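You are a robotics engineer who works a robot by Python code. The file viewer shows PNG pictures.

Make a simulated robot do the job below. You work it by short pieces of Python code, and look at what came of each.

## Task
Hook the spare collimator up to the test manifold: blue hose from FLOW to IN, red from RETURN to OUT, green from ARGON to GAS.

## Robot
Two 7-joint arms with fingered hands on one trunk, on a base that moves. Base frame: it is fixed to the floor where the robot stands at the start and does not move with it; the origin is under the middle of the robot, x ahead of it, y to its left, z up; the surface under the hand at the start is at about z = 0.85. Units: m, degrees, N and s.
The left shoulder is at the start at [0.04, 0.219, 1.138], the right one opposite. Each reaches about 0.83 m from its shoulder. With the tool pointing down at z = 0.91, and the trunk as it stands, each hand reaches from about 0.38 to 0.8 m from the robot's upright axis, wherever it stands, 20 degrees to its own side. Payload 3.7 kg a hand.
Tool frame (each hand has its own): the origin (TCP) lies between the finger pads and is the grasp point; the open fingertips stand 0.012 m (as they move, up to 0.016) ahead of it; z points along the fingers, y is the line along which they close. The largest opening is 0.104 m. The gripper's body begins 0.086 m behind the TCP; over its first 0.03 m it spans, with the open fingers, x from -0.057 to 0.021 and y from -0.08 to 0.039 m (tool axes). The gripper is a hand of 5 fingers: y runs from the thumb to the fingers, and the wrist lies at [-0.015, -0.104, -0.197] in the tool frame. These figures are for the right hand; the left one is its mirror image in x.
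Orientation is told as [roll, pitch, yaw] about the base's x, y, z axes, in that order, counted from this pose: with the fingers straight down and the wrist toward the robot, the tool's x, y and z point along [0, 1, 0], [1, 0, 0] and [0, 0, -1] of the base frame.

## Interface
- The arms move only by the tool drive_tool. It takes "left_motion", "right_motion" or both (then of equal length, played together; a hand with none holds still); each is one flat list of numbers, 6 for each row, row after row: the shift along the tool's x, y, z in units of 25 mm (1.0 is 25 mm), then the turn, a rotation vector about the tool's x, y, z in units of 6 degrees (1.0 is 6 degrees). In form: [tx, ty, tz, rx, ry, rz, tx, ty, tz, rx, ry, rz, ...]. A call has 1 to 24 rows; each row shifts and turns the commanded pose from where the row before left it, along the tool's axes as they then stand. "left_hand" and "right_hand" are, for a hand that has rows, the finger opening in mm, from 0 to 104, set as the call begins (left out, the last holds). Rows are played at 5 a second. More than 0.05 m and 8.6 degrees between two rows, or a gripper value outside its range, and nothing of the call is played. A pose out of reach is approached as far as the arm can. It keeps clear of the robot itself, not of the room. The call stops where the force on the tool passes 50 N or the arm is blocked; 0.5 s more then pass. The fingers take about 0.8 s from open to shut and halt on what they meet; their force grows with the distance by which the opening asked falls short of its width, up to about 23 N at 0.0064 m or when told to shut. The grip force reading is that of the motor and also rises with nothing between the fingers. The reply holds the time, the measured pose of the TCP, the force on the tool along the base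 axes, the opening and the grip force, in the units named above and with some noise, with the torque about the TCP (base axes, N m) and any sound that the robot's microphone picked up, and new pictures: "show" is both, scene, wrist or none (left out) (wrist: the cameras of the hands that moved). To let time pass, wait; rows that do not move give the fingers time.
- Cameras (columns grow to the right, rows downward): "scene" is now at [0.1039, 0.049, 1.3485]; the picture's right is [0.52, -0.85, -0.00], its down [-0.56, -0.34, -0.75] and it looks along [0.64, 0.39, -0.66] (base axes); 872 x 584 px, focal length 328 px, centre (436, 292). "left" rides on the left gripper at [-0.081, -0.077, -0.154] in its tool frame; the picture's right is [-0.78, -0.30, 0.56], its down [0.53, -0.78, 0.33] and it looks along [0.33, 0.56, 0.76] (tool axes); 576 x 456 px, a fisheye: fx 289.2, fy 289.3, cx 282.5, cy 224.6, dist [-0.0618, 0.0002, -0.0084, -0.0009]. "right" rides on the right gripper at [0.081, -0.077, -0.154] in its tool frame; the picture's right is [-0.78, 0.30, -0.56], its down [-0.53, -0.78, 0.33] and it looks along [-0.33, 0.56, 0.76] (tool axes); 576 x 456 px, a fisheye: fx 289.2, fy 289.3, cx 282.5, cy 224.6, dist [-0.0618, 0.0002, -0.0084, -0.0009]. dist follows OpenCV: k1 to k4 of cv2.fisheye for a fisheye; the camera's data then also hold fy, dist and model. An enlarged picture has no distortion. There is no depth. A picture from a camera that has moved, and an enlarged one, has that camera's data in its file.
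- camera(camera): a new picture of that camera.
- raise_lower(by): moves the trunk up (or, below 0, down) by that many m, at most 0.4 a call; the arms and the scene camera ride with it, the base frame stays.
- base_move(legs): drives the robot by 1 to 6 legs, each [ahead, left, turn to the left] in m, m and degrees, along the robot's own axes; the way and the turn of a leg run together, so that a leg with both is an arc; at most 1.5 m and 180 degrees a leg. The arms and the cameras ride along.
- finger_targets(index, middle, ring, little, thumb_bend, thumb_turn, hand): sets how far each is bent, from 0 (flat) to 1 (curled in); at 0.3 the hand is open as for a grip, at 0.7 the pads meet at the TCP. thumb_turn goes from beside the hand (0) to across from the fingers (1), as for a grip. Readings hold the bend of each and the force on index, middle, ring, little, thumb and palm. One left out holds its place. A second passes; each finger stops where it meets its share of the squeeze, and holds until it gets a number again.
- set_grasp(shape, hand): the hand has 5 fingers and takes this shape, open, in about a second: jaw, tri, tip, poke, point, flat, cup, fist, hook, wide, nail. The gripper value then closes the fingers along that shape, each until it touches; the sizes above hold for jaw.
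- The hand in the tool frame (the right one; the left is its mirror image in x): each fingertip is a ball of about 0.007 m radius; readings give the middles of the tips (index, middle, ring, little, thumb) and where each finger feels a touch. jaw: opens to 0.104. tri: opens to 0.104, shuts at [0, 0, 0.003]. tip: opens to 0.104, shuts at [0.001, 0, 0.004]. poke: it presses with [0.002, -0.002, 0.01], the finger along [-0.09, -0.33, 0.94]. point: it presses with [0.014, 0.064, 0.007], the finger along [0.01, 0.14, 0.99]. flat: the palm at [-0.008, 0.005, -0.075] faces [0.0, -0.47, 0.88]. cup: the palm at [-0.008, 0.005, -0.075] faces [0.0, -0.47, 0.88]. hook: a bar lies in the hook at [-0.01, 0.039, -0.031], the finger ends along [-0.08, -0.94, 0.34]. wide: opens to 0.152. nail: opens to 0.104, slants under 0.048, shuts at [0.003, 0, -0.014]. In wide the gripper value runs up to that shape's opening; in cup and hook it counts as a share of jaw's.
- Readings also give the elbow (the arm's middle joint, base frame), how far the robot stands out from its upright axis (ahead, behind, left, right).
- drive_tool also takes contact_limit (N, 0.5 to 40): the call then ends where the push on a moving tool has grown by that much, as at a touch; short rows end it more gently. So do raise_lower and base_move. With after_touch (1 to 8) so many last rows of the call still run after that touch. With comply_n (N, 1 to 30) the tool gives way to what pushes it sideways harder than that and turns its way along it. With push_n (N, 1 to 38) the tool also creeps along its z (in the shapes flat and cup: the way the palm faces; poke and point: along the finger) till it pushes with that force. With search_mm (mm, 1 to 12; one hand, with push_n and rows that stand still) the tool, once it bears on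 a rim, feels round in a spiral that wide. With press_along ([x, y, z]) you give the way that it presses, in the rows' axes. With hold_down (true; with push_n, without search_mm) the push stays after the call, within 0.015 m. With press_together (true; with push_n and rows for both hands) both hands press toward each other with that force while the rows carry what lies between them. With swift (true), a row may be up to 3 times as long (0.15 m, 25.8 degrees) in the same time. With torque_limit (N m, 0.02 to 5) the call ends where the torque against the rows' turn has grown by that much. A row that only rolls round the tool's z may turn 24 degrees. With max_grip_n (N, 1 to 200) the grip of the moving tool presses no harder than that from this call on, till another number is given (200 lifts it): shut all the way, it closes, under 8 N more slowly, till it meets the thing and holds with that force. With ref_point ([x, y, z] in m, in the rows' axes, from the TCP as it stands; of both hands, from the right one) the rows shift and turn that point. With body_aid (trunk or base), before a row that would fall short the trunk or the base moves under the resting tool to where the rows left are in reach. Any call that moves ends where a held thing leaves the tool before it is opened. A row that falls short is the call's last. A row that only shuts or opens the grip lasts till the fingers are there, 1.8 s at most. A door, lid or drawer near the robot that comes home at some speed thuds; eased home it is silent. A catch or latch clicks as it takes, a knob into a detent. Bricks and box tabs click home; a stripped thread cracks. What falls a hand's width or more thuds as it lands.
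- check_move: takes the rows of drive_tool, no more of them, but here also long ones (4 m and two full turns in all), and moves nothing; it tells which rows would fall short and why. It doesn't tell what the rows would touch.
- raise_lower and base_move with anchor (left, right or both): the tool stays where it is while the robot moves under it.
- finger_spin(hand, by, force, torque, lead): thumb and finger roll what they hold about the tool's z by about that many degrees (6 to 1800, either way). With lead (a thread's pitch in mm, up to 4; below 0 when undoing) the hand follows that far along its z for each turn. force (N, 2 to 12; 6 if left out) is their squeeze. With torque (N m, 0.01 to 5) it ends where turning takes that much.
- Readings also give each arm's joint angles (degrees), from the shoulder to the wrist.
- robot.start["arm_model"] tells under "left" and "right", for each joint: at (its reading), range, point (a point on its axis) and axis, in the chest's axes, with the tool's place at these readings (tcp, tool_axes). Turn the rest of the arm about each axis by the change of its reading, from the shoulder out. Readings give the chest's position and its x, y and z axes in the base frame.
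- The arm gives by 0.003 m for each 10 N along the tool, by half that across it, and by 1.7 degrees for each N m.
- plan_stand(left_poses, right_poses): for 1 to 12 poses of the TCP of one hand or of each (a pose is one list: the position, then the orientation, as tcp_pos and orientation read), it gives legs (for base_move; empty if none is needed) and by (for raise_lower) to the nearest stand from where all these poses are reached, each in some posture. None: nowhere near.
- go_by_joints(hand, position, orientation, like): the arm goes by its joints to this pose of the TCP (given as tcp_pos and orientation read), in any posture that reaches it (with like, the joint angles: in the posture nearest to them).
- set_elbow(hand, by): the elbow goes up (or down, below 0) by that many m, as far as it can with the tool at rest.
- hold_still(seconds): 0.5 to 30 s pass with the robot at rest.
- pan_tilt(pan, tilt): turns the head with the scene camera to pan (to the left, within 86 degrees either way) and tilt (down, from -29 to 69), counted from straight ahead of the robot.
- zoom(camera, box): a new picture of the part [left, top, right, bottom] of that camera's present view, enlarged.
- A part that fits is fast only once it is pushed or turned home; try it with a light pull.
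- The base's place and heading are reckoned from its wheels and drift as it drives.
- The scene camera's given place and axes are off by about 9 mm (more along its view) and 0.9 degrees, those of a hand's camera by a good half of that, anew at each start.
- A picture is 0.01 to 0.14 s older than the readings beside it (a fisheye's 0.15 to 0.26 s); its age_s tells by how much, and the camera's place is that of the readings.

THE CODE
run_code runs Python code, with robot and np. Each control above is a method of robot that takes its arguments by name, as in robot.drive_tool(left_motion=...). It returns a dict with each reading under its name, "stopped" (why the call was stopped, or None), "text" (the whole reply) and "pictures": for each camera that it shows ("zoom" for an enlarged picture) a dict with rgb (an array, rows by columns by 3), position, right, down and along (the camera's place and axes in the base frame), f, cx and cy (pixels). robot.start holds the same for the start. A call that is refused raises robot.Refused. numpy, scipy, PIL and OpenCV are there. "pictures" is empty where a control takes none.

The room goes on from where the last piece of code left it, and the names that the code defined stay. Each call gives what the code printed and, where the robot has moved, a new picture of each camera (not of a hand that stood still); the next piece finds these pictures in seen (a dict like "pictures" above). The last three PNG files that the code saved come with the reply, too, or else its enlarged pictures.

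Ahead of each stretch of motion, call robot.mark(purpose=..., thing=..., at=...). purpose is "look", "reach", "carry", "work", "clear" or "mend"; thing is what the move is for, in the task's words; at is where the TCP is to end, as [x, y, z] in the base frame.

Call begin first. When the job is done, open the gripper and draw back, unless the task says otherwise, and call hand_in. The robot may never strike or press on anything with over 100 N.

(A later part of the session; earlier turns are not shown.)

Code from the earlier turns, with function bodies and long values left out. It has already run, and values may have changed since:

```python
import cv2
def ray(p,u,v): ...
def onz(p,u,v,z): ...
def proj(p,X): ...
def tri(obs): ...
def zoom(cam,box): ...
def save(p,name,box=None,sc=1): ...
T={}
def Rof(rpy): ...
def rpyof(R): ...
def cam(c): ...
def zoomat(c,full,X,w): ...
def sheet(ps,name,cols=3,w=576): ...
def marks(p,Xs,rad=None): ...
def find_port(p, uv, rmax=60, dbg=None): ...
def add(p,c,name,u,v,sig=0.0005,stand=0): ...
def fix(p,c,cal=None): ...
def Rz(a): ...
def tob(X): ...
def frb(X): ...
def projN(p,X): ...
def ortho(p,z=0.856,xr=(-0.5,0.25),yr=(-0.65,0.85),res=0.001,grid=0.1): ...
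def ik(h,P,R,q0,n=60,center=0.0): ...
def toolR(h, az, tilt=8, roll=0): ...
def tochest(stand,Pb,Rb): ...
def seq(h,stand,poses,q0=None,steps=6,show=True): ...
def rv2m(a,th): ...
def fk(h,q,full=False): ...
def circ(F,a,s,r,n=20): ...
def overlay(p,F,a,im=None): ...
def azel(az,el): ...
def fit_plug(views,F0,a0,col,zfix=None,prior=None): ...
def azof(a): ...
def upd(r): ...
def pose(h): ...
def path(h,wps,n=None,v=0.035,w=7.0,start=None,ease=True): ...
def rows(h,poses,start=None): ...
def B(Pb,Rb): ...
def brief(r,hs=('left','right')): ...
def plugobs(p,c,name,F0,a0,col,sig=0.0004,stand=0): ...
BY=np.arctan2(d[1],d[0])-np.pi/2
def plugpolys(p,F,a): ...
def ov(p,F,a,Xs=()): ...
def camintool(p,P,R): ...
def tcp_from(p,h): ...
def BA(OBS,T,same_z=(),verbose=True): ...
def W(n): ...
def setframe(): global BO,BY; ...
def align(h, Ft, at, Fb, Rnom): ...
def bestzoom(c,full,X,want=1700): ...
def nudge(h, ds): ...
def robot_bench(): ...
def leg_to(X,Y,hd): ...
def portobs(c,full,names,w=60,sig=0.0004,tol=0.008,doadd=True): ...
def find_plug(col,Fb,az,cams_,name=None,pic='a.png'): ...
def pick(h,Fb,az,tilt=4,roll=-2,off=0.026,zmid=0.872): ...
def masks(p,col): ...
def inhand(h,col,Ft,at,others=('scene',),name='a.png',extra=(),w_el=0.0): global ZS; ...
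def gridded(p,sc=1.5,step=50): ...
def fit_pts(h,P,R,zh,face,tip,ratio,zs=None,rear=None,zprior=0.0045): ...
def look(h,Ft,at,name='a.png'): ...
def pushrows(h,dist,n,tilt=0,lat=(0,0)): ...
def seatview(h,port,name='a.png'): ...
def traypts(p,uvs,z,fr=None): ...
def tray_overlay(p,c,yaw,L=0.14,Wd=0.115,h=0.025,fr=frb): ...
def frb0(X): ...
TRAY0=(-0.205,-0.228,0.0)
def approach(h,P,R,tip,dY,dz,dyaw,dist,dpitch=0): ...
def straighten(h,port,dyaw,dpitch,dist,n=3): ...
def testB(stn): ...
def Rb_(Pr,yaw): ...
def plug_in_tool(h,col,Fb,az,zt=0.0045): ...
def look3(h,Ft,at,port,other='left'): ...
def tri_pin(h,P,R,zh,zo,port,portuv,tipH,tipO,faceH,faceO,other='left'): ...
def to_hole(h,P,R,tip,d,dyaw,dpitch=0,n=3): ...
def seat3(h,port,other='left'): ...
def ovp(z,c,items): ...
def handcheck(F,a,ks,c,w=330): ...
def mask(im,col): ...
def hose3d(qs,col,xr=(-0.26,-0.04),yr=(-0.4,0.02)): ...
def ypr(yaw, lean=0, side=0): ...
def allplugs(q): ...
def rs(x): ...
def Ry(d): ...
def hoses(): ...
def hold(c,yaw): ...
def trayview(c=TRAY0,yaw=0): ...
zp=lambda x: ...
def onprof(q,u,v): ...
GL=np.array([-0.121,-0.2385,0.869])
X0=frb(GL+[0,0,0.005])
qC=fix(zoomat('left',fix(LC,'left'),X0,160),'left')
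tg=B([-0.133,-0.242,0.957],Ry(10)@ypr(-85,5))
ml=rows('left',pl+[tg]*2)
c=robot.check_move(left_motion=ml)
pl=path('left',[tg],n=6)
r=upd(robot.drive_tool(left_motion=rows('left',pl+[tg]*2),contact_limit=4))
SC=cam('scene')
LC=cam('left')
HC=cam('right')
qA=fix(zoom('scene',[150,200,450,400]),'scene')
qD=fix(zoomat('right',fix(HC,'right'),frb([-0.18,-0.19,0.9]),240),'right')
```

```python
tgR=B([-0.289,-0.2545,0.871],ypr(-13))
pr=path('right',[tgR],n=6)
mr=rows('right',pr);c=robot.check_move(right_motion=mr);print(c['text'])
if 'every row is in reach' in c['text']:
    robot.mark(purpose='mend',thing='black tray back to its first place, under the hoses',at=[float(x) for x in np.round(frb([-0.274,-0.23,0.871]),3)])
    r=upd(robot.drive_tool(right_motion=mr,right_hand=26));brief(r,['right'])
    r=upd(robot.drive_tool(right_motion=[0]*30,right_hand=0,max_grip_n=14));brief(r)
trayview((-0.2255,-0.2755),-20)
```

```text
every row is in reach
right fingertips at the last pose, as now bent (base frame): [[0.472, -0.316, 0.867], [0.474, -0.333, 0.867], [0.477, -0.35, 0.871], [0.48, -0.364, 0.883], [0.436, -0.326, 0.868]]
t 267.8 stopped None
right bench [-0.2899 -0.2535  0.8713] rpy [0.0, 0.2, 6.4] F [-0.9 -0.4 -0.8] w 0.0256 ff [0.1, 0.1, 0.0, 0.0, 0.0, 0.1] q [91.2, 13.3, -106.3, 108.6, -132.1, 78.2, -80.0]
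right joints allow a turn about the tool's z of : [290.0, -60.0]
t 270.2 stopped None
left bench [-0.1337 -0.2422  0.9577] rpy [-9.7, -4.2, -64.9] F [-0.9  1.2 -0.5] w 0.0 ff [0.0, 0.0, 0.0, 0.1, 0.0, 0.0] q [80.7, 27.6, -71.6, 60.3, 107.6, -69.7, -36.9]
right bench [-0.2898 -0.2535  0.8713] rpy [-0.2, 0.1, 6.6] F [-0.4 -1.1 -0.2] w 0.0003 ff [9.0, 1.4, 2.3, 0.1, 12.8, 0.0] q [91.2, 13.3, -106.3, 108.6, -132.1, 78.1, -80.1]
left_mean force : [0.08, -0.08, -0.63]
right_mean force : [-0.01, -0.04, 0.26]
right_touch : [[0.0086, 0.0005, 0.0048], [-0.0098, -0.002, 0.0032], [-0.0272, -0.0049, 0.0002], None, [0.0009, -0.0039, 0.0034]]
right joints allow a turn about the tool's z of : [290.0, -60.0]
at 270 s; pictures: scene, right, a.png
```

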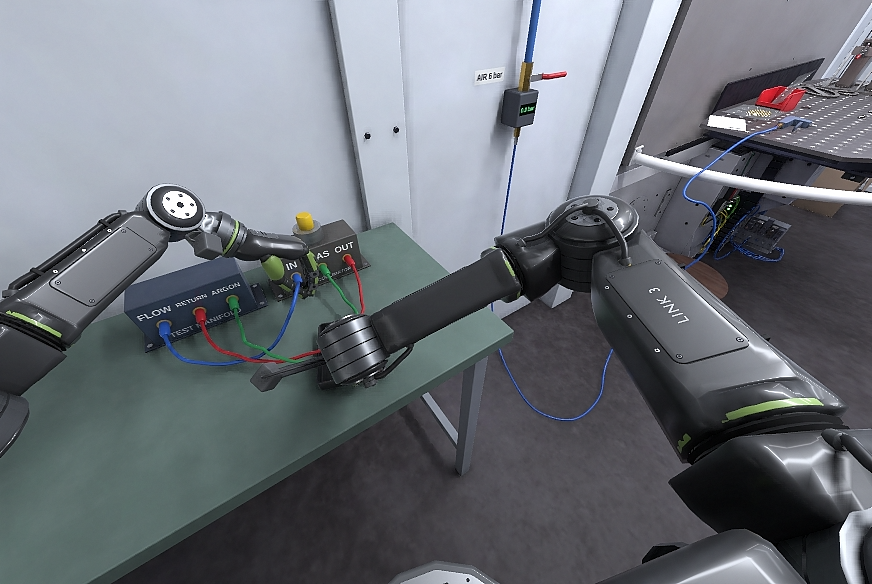

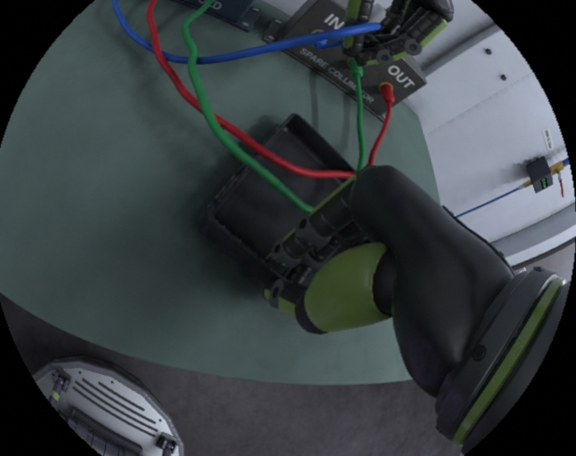

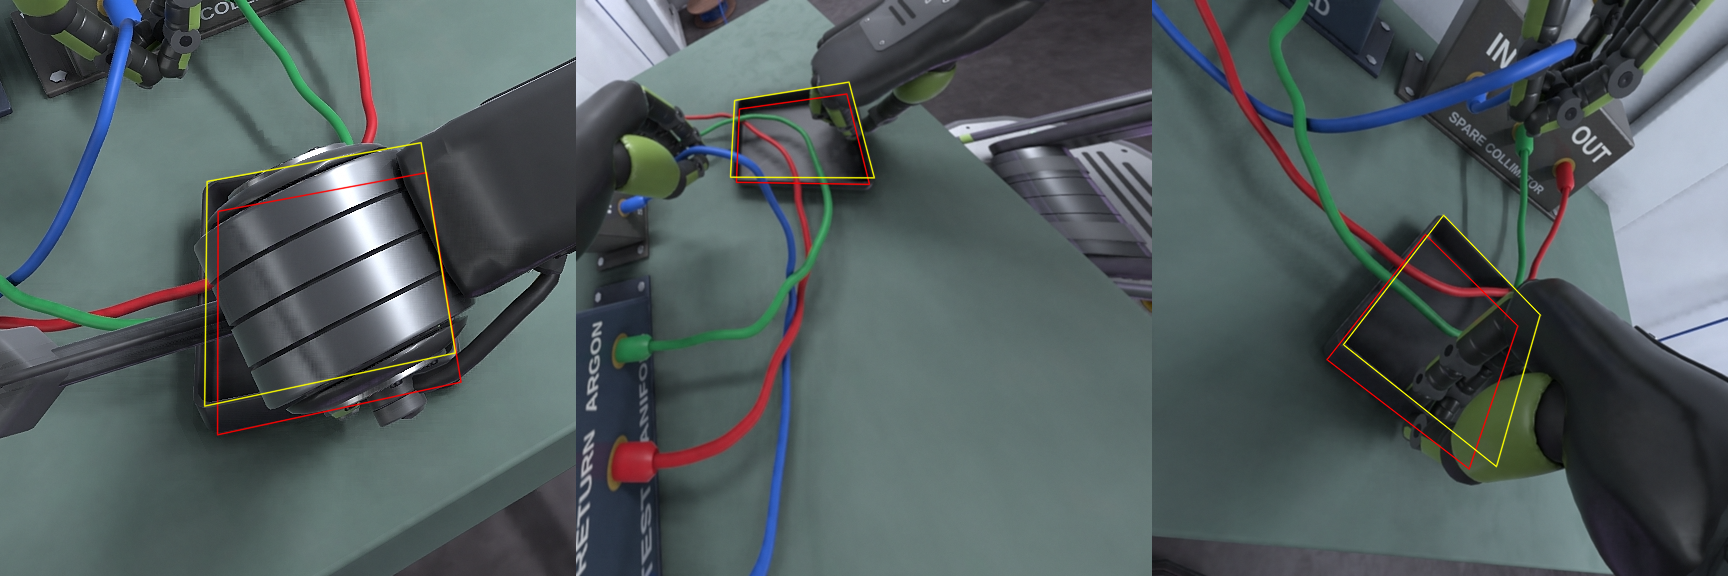

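```python
P,R=pose('right');Pb=tob(P);Pb[2]=0.8712;Rb=Rz(BY).T@R;c0=np.array([-0.2265,-0.273,0]);y0=-22
wps=[hold((-0.206,-0.224),4)]
pr=path('right',wps,n=9)
mr=rows('right',pr+[pr[-1]]*2)
c=robot.check_move(right_motion=mr);print(c['text'])
if 'every row is in reach' in c['text']:
    r=upd(robot.drive_tool(right_motion=mr));brief(r)
trayview()
```

```text
every row is in reach
right fingertips at the last pose, as now bent (base frame): [[0.466, -0.291, 0.866], [0.474, -0.307, 0.868], [0.481, -0.323, 0.871], [0.491, -0.335, 0.883], [0.458, -0.304, 0.868]]
t 272.5 stopped None
left bench [-0.1337 -0.2423  0.9577] rpy [-9.7, -4.2, -64.9] F [-0.2 -0.3 -1.5] w 0.0 ff [0.1, 0.0, 0.1, 0.1, 0.0, 0.0] q [80.7, 27.7, -71.6, 60.3, 107.6, -69.7, -36.9]
right bench [-0.2697 -0.2355  0.8712] rpy [-0.1, 0.0, 32.2] F [-0.4  0.4 -0.7] w 0.0003 ff [9.5, 1.4, 1.0, 0.1, 11.7, 0.1] q [92.6, 16.2, -107.7, 104.8, -129.6, 57.2, -105.9]
left_mean force : [0.26, -0.36, -1.05]
right_mean force : [0.53, -0.23, 0.39]
right_touch : [[0.0051, 0.001, 0.0051], [-0.0092, -0.003, 0.0027], [-0.0256, -0.0061, 0.0], None, [-0.0005, -0.0031, 0.0028]]
right joints allow a turn about the tool's z of : [150.0, -30.0]
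at 273 s; pictures: scene, right, a.png
```

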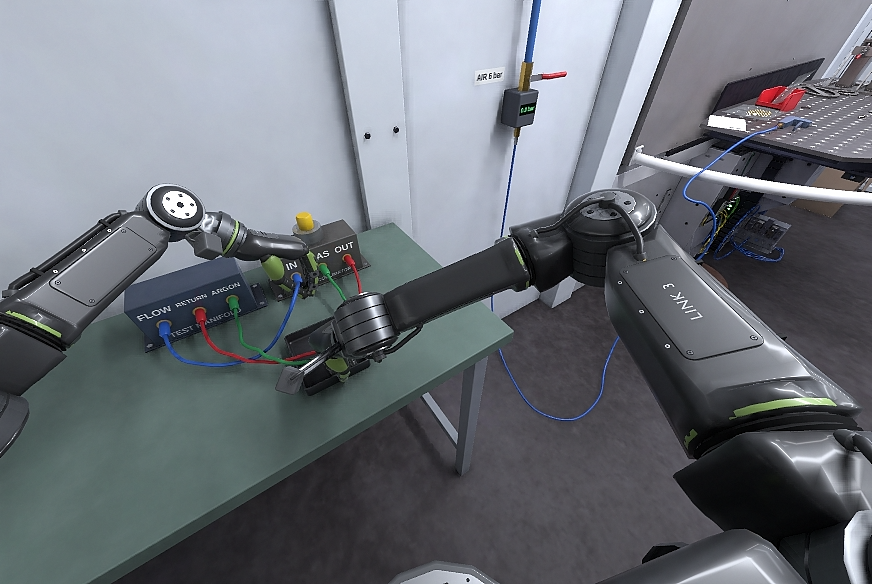

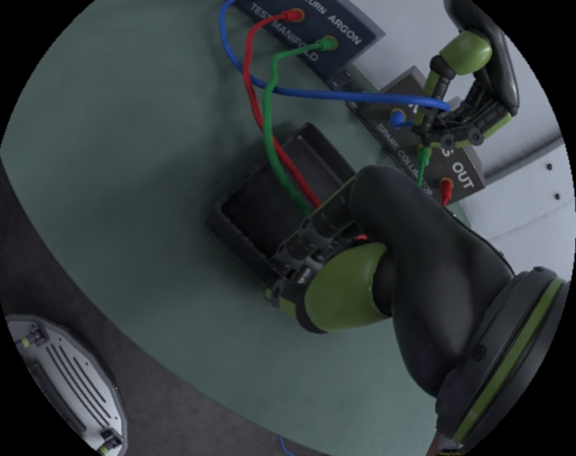

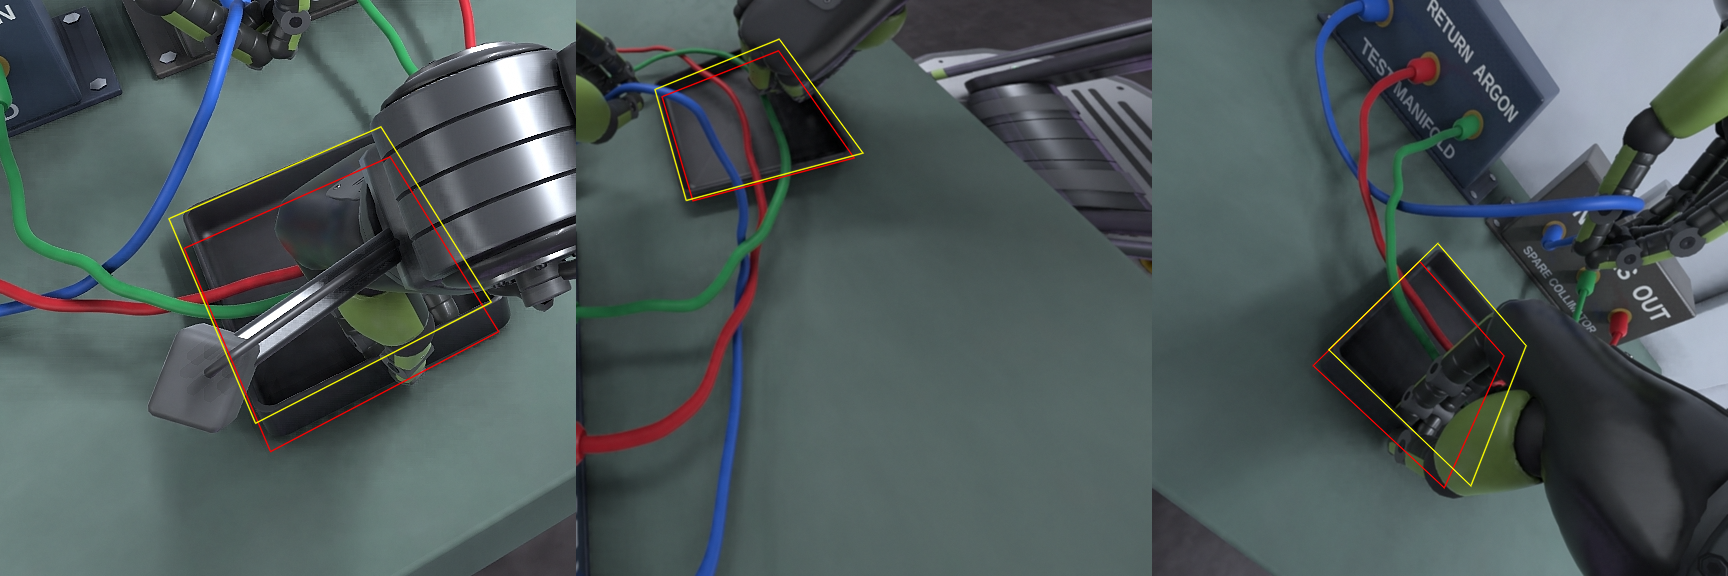

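```python
tg=B([-0.108,-0.248,0.879],ypr(-86,4))
pl=path('left',[B([-0.125,-0.246,0.92],Ry(5)@ypr(-85,5)),tg],n=8)
ml=rows('left',pl+[tg]*2)
c=robot.check_move(left_motion=ml);print(c['text'])
if 'every row is in reach' in c['text']:
    robot.mark(purpose='mend',thing='blue loop: lay it over the black tray',at=[float(x) for x in np.round(tg[0],3)])
    r=upd(robot.drive_tool(left_motion=ml));brief(r)
trayview()
```

```text
every row is in reach
left fingertips at the last pose, as now bent (base frame): [[0.62, -0.265, 0.877], [0.631, -0.249, 0.885], [0.657, -0.265, 0.88], [0.671, -0.26, 0.892], [0.62, -0.255, 0.877]]
t 273.7 stopped stopped in row 4 (left hand): the held thing left the tool; the commanded pose is now the measured one
left bench [-0.1291 -0.2432  0.9353] rpy [-6.9, -4.2, -64.8] F [-0.8  0.3  0.4] w 0.0 ff [0.1, 0.0, 0.0, 0.1, 0.0, 0.0] q [79.5, 28.0, -71.7, 61.7, 105.0, -67.1, -37.2]
right bench [-0.2705 -0.2348  0.8722] rpy [-0.1, 0.0, 32.2] F [ 0.2  0.  -0.4] w 0.0003 ff [9.4, 1.5, 1.3, 0.0, 12.0, 0.1] q [93.7, 16.4, -107.1, 105.2, -128.0, 57.6, -106.5]
right_touch : [[0.0054, 0.0017, 0.0052], [-0.0094, -0.0019, 0.0029], [-0.0266, -0.0066, -0.0005], None, [-0.0011, -0.0032, 0.0034]]
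left joints allow a turn about the tool's z of : [30.0, -160.0]
stopped in row 4 (left hand) : the held thing left the tool; the commanded pose is now the measured one
at 274 s; pictures: scene, left, a.png
```

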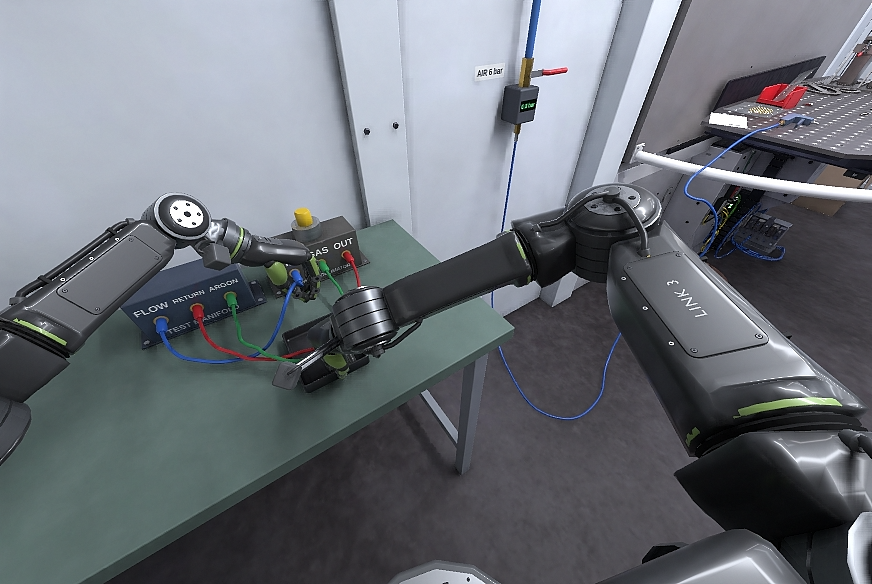

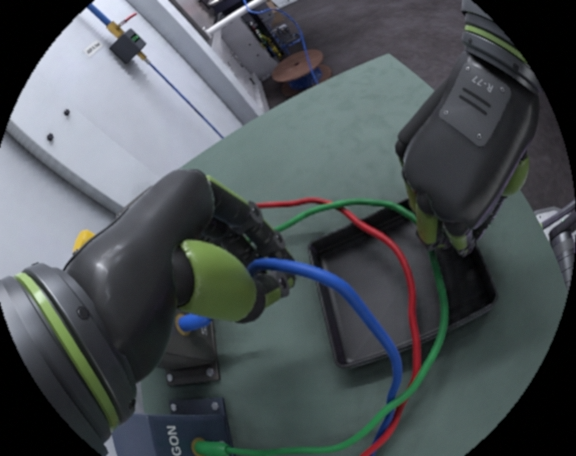

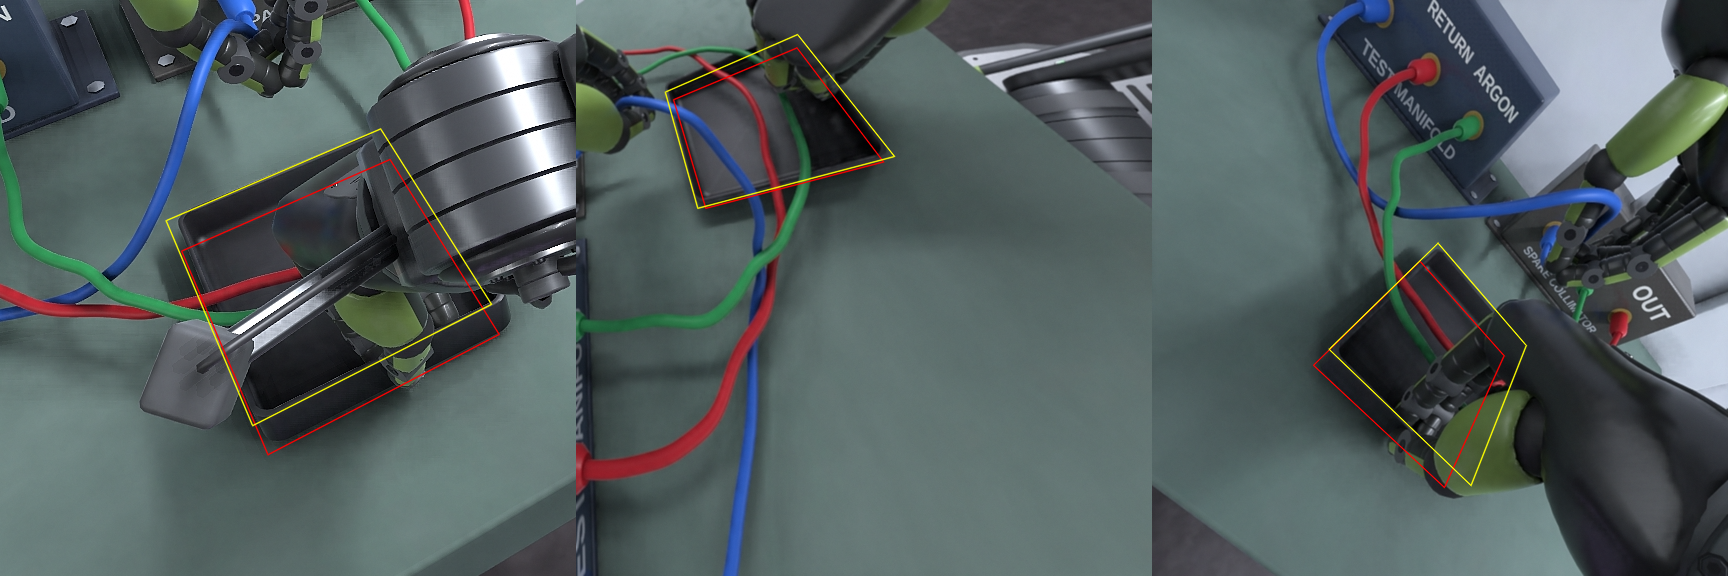

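```python
pl=path('left',[tg],n=7)
r=upd(robot.drive_tool(left_motion=rows('left',pl+[tg]*3)));brief(r)
SC=cam('scene');LC=cam('left');HC=cam('right')
qA=fix(zoom('scene',[150,200,450,400]),'scene');qD=fix(zoomat('right',fix(HC,'right'),frb([-0.16,-0.19,0.9]),240),'right')
sheet([qA,qD],'a.png',2)
```

```text
t 276.0 stopped None
left bench [-0.107  -0.2491  0.8793] rpy [0.1, -4.2, -66.5] F [-2.9 -0.3  0.2] w 0.0 ff [0.0, 0.0, 0.0, 0.1, 0.0, 0.0] q [74.6, 26.0, -72.2, 58.9, 99.8, -60.1, -44.5]
right bench [-0.2704 -0.2349  0.8721] rpy [-0.1, 0.0, 32.2] F [-0.1 -0.5 -0.2] w 0.0003 ff [9.3, 1.4, 1.3, 0.0, 12.0, 0.0] q [93.7, 16.4, -107.1, 105.2, -128.0, 57.6, -106.5]
left_mean force : [-1.28, -0.69, 0.26]
right_mean force : [0.23, 0.15, 0.2]
right_touch : [[0.0054, 0.0006, 0.0049], [-0.0097, -0.0013, 0.0034], [-0.0255, -0.0073, 0.0002], None, [-0.0009, -0.0033, 0.0033]]
left joints allow a turn about the tool's z of : [30.0, -160.0]
at 276 s; pictures: scene, left, a.png
```

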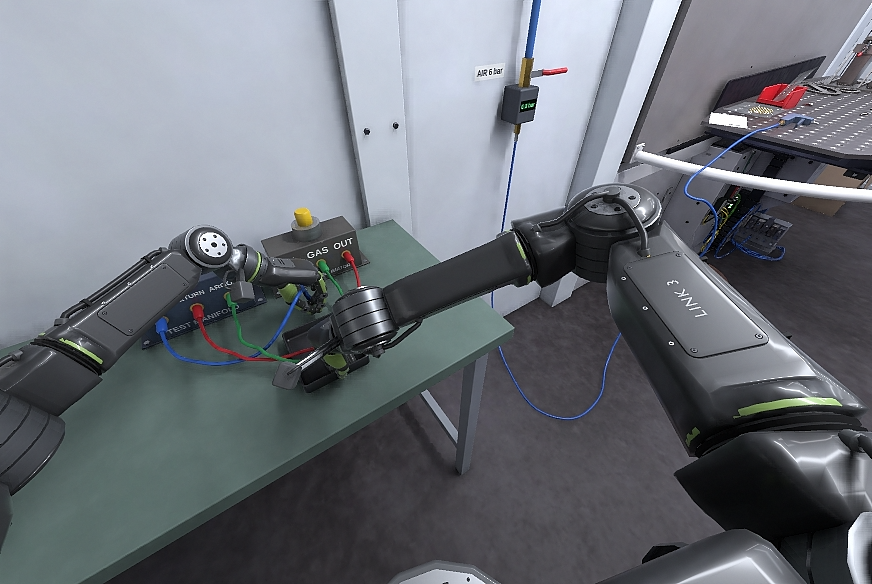

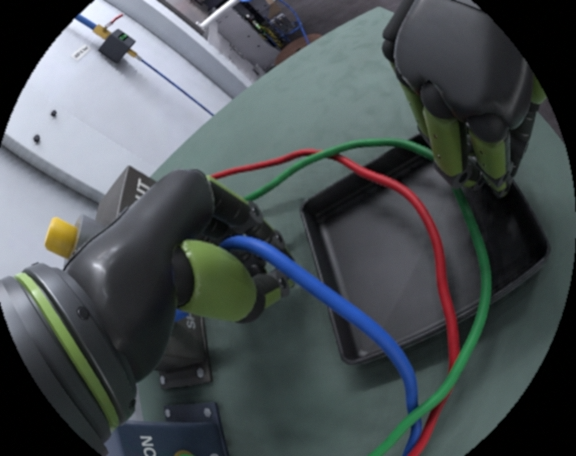

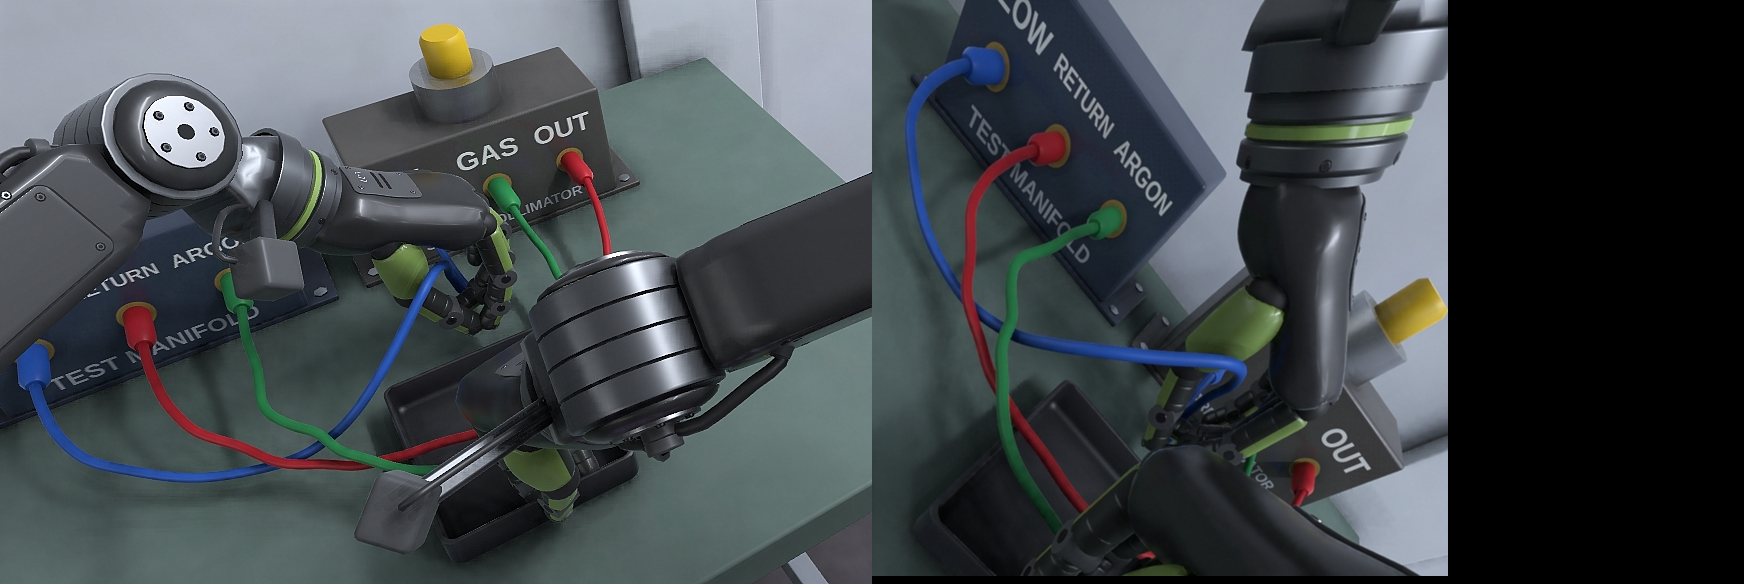

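```python
robot.mark(purpose='clear',thing='blue hose',at=[float(x) for x in np.round(frb([-0.12,-0.2,1.0]),3)])
r=upd(robot.drive_tool(left_motion=[0]*36,left_hand=34));brief(r)
SC=cam('scene');LC=cam('left');HC=cam('right')
qA=fix(zoom('scene',[150,200,450,400]),'scene');qD=fix(zoomat('right',fix(HC,'right'),frb([-0.16,-0.19,0.9]),240),'right')
sheet([qA,qD],'a.png',2)
```

```text
t 277.8 stopped None
left bench [-0.1068 -0.2488  0.8792] rpy [0.1, -4.2, -66.5] F [-0.3  0.4 -0.3] w 0.0344 ff [0.1, 0.1, 0.1, 0.0, 0.0, 0.0] q [74.6, 26.0, -72.2, 58.8, 99.9, -60.2, -44.5]
right bench [-0.2701 -0.2349  0.8721] rpy [-0.1, 0.0, 32.2] F [-1.   0.6 -0.2] w 0.0003 ff [9.3, 1.5, 1.4, 0.0, 12.1, 0.1] q [93.7, 16.4, -107.1, 105.2, -128.0, 57.6, -106.5]
left_mean force : [-0.53, -0.16, 0.14]
right_mean force : [-0.05, 0.06, -0.12]
right_touch : [[0.0045, 0.0008, 0.0044], [-0.0094, -0.0018, 0.0032], [-0.0264, -0.0075, -0.0003], None, [-0.0009, -0.0032, 0.0026]]
left joints allow a turn about the tool's z of : [30.0, -160.0]
at 278 s; pictures: scene, left, a.png
```

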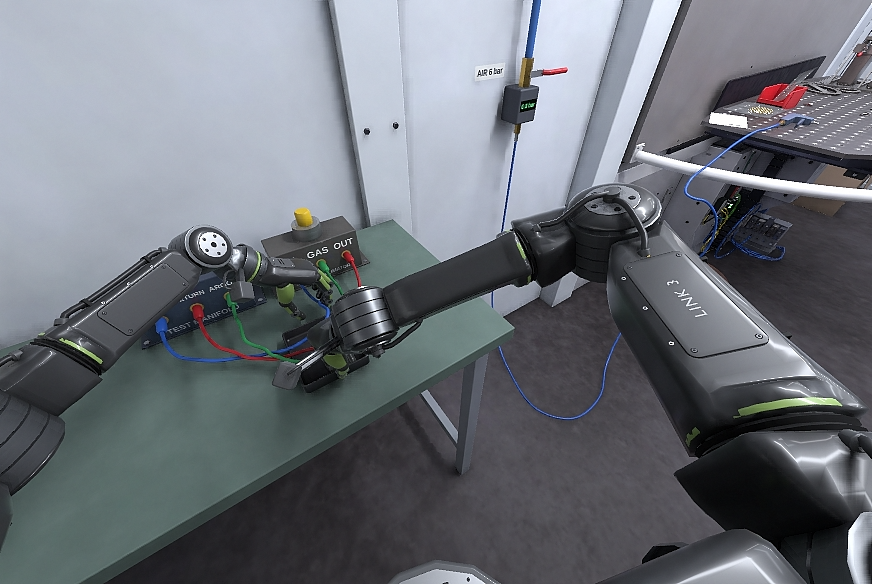

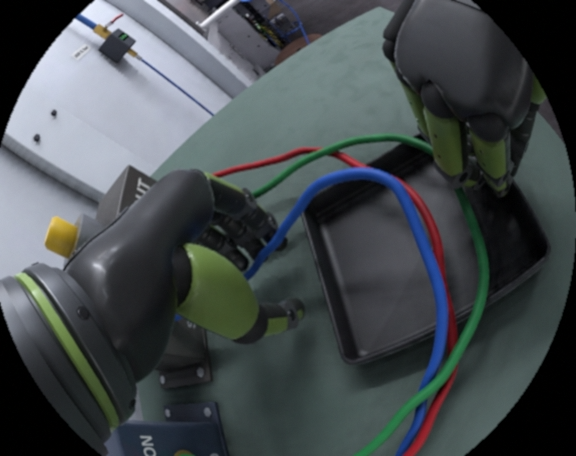

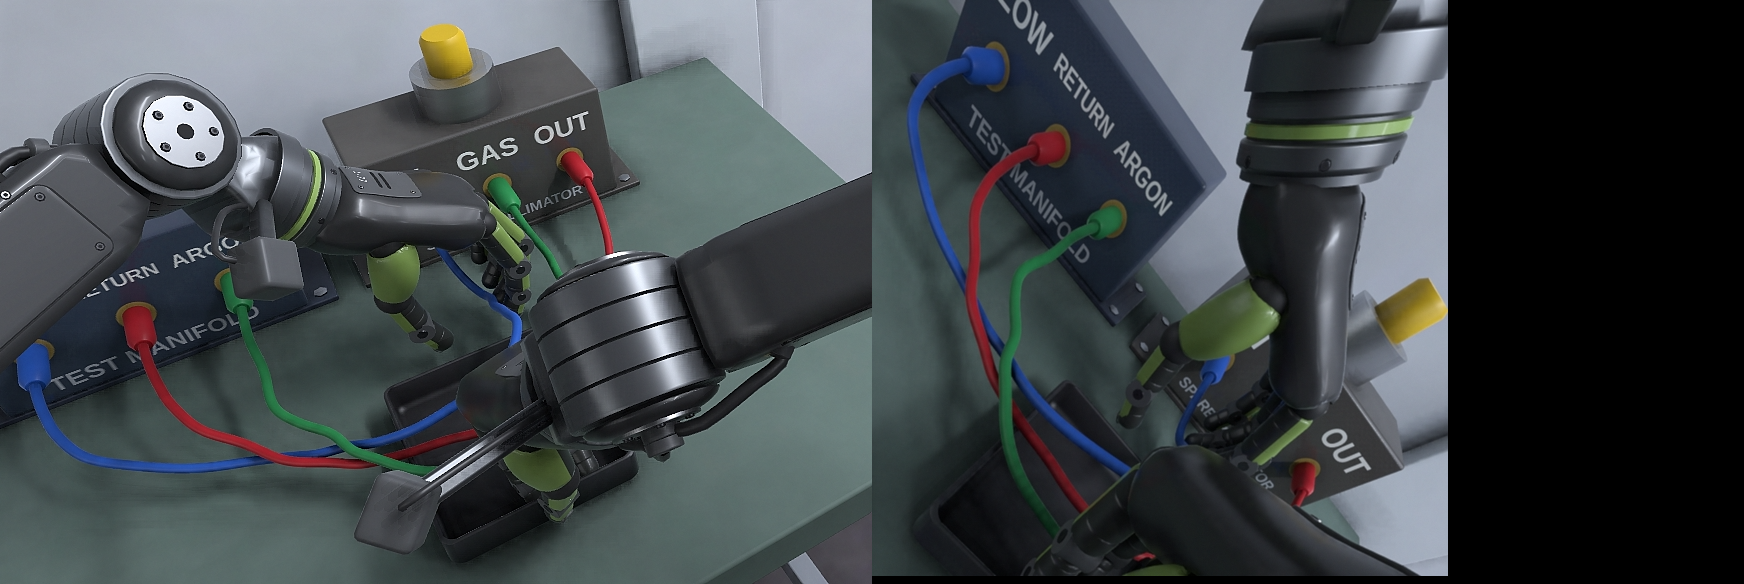

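```python
P,R=pose('left');Pb=tob(P)
w=[B(Pb+[0.002,-0.008,0.014],ypr(-86,4)),B(Pb+[0,-0.010,0.045],ypr(-86,2)),B([-0.135,-0.2,1.0],ypr(-72,0)),B([-0.2,-0.02,1.08],ypr(-48,0))]
pl=path('left',w[:2],n=4);pl+=path('left',w[2:],v=0.034,w=7,start=w[1],ease=False);pl+=[pl[-1]]*2
ml=rows('left',pl);print(len(ml)/6)
c=robot.check_move(left_motion=ml);print(c['text'])
if 'every row is in reach' in c['text']:
    robot.mark(purpose='clear',thing='blue hose',at=[float(x) for x in np.round(w[-1][0],3)])
    r=upd(robot.drive_tool(left_motion=ml));brief(r)
trayview()
```

```text
16.0
every row is in reach
left fingertips at the last pose, as now bent (base frame): [[0.478, -0.09, 1.077], [0.486, -0.076, 1.077], [0.495, -0.061, 1.081], [0.502, -0.049, 1.093], [0.438, -0.062, 1.078]]
t 281.3 stopped None
left bench [-0.2019 -0.022   1.0809] rpy [-0.3, 0.1, -28.7] F [-0.9  0.2  0. ] w 0.0344 ff [0.1, 0.1, 0.1, 0.1, 0.0, 0.1] q [95.0, 69.9, -68.9, 109.5, 93.6, -77.3, 11.4]
right bench [-0.2712 -0.2347  0.8712] rpy [0.0, 0.0, 32.2] F [-0.4  0.4 -0.4] w 0.0003 ff [9.2, 1.6, 1.5, 0.1, 12.1, 0.1] q [93.4, 16.5, -107.3, 104.9, -128.3, 57.3, -106.6]
left_mean force : [-0.57, 0.55, 0.24]
right_mean force : [0.15, 0.19, 0.07]
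right_touch : [[0.005, 0.0003, 0.0047], [-0.0086, -0.0017, 0.0033], [-0.026, -0.0067, -0.0002], None, [-0.0014, -0.0035, 0.0031]]
left joints allow a turn about the tool's z of : [140.0, -180.0]
at 281 s; pictures: scene, left, a.png
```

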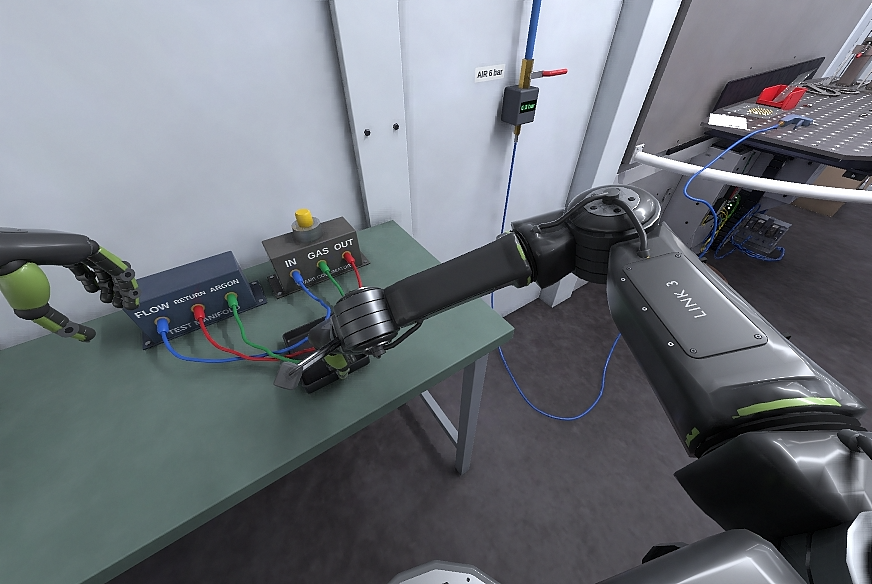

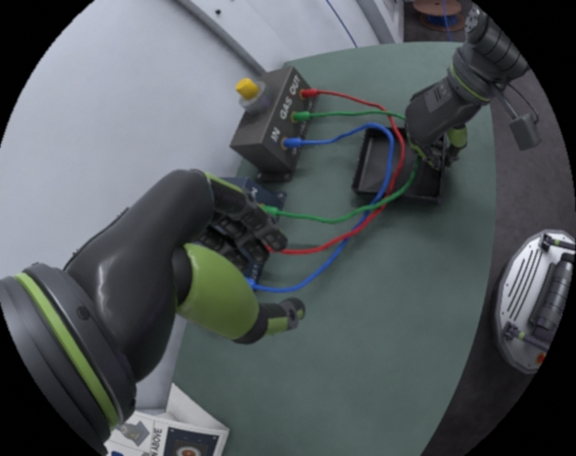

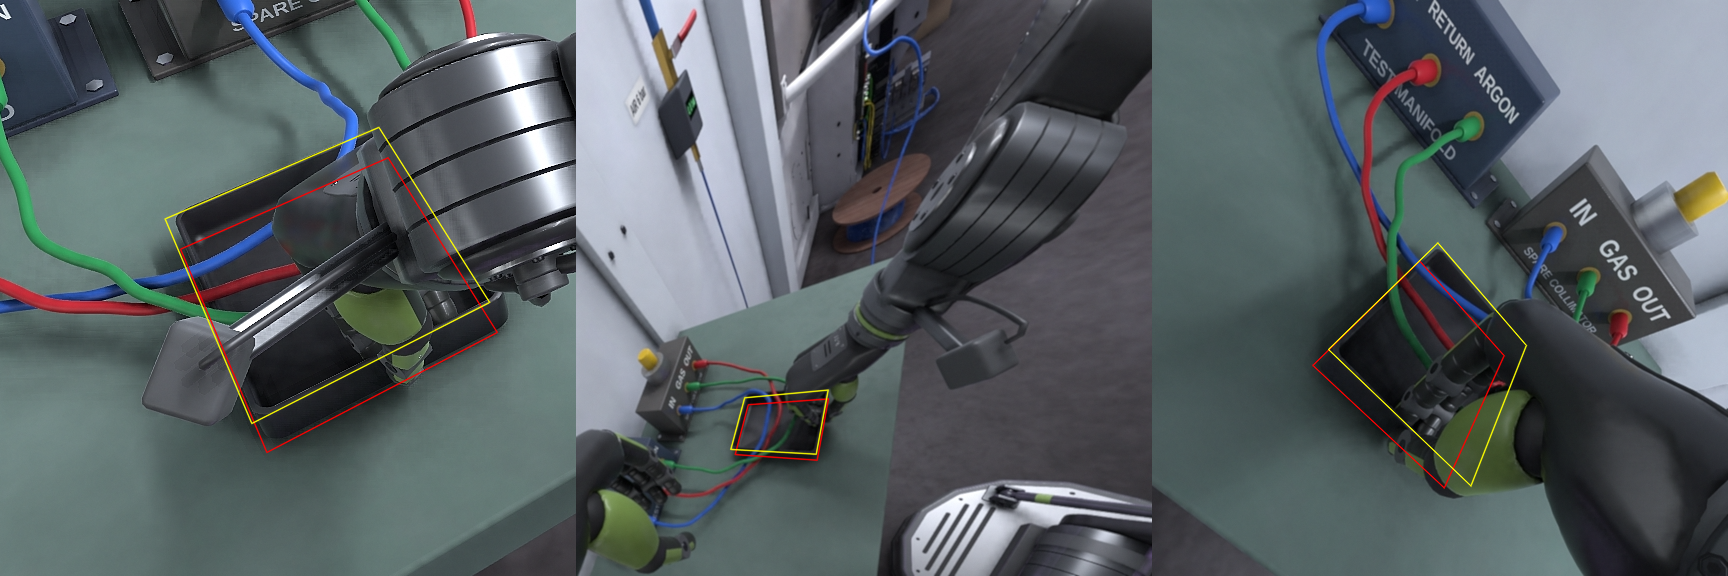

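```python
P,R=pose('right');Pb=tob(P)
w=[(P+[0,0,0.045],R),B([-0.30,-0.30,0.99],ypr(-2)),B([-0.335,-0.47,1.07],ypr(-32))]
pr=[(P,R)]*3+path('right',w[:1],n=3);pr+=path('right',w[1:],v=0.034,w=7,start=w[0],ease=False);pr+=[pr[-1]]*2
mr=rows('right',pr);print(len(mr)/6)
c=robot.check_move(right_motion=mr);print(c['text'])
if 'every row is in reach' in c['text']:
    robot.mark(purpose='clear',thing='black tray',at=[float(x) for x in np.round(w[-1][0],3)])
    r=upd(robot.drive_tool(right_motion=mr,right_hand=20));brief(r)
trayview()
```

```text
17.0
every row is in reach
right fingertips at the last pose, as now bent (base frame): [[0.49, -0.54, 1.065], [0.485, -0.554, 1.067], [0.478, -0.57, 1.07], [0.477, -0.585, 1.082], [0.477, -0.541, 1.067]]
t 285.6 stopped None
left bench [-0.2018 -0.0219  1.0799] rpy [-0.3, 0.1, -28.7] F [ 0.7  1.6 -0.5] w 0.0344 ff [0.0, 0.1, 0.0, 0.0, 0.0, 0.0] q [95.7, 70.3, -70.4, 109.6, 93.7, -76.3, 11.1]
right bench [-0.334  -0.4722  1.0712] rpy [0.1, 0.0, -12.6] F [ 0.4  0.6 -0.3] w 0.0216 ff [0.0, 0.0, 0.2, 0.0, 0.0, 0.0] q [118.5, 48.1, -99.2, 116.8, -104.4, 86.9, -98.1]
left_mean force : [-0.27, -0.16, 0.0]
right_mean force : [-0.1, -0.22, 0.29]
right joints allow a turn about the tool's z of : [300.0, -50.0]
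at 286 s; pictures: scene, right, a.png
```

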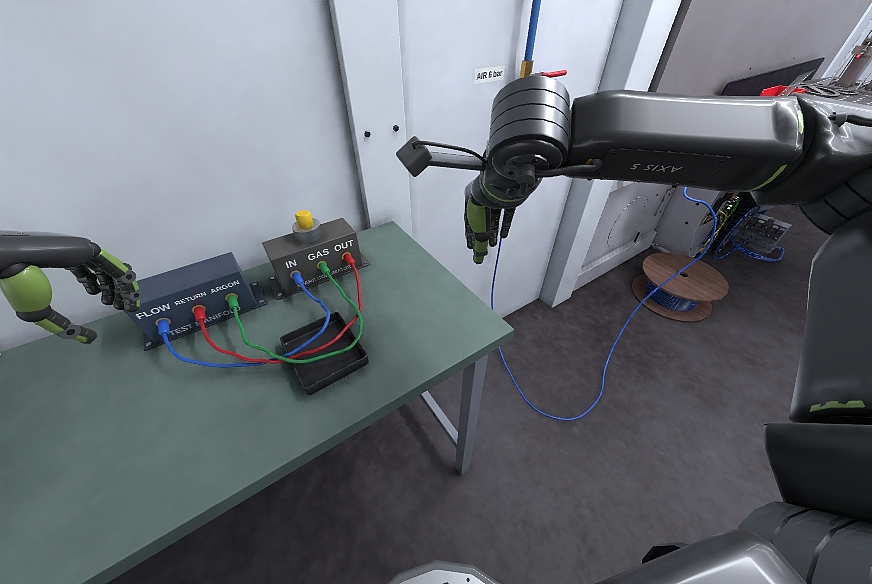

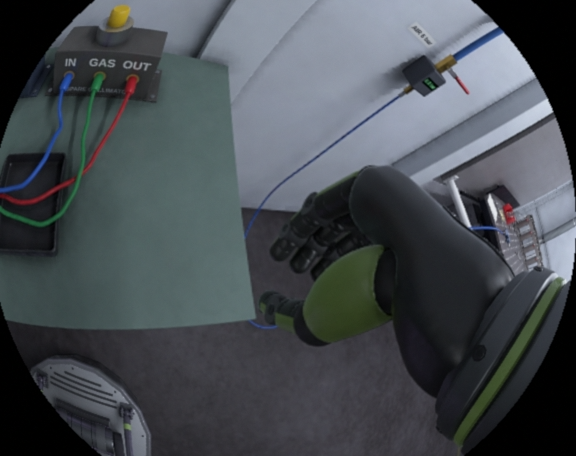

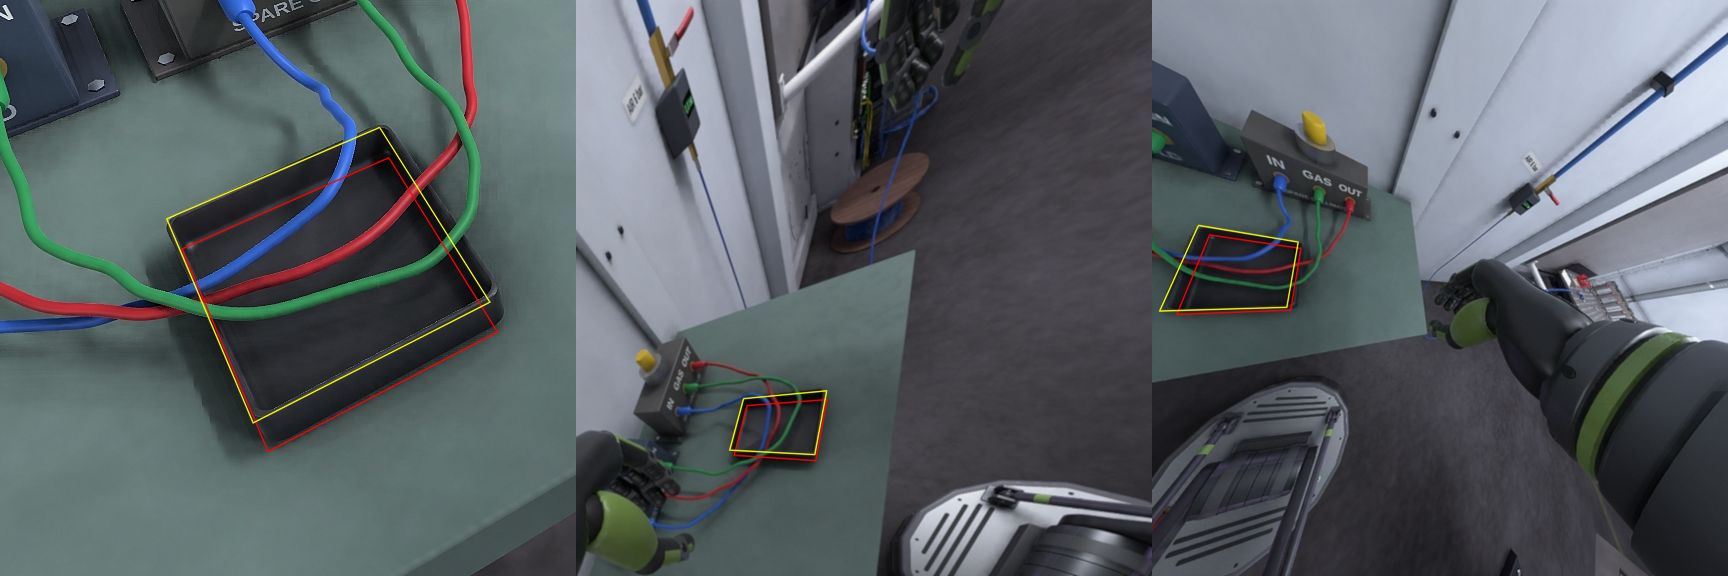

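```python
zb=zoom('scene',[265,300,385,400])
r=upd(robot.hold_still(seconds=6))
za=zoom('scene',[265,300,385,400]);print('picture change',np.abs(za['rgb'].astype(int)-zb['rgb']).mean())
SC=cam('scene');LC=cam('left');HC=cam('right');ax=Rz(BY)@[1,0,0]
ims=[]
for k in ['FLOW','RETURN','ARGON','IN','GAS','OUT']:
    q=fix(zoomat('scene',fix(SC,'scene'),W(k)-0.015*ax,46),'scene');ims.append(overlay(q,W(k)-0.0005*ax,ax)[100:484,244:628])
sheet(ims,'a.png',3)
zl=zoomat('left',fix(LC,'left'),W('GAS')-0.015*ax,80);zl2=zoomat('left',fix(LC,'left'),W('RETURN')-0.015*ax,120)
sheet([zl,zl2,tray_overlay(fix(za,'scene'),TRAY0,0,0.138,0.112,0.024)[:576]],'b.png',3) if False else sheet([zl,zl2,cv2.resize(tray_overlay(fix(za,'scene'),TRAY0,0,0.138,0.112,0.024),(576,480))],'b.png',3)
s0=robot.start['pictures']['scene'];save(tray_overlay(fix(s0,'scene'),TRAY0,0,0.138,0.112,0.024,fr=lambda X:(np.array(X)@Rz(np.arctan2(*(T['FLOW']-T['OUT'])[1::-1])-np.pi/2).T+T['FLOW']*[1,1,0])),'c.png')
```

```text
picture change 1.7648755288844205
at 292 s; pictures: scene, a.png, b.png, c.png
```

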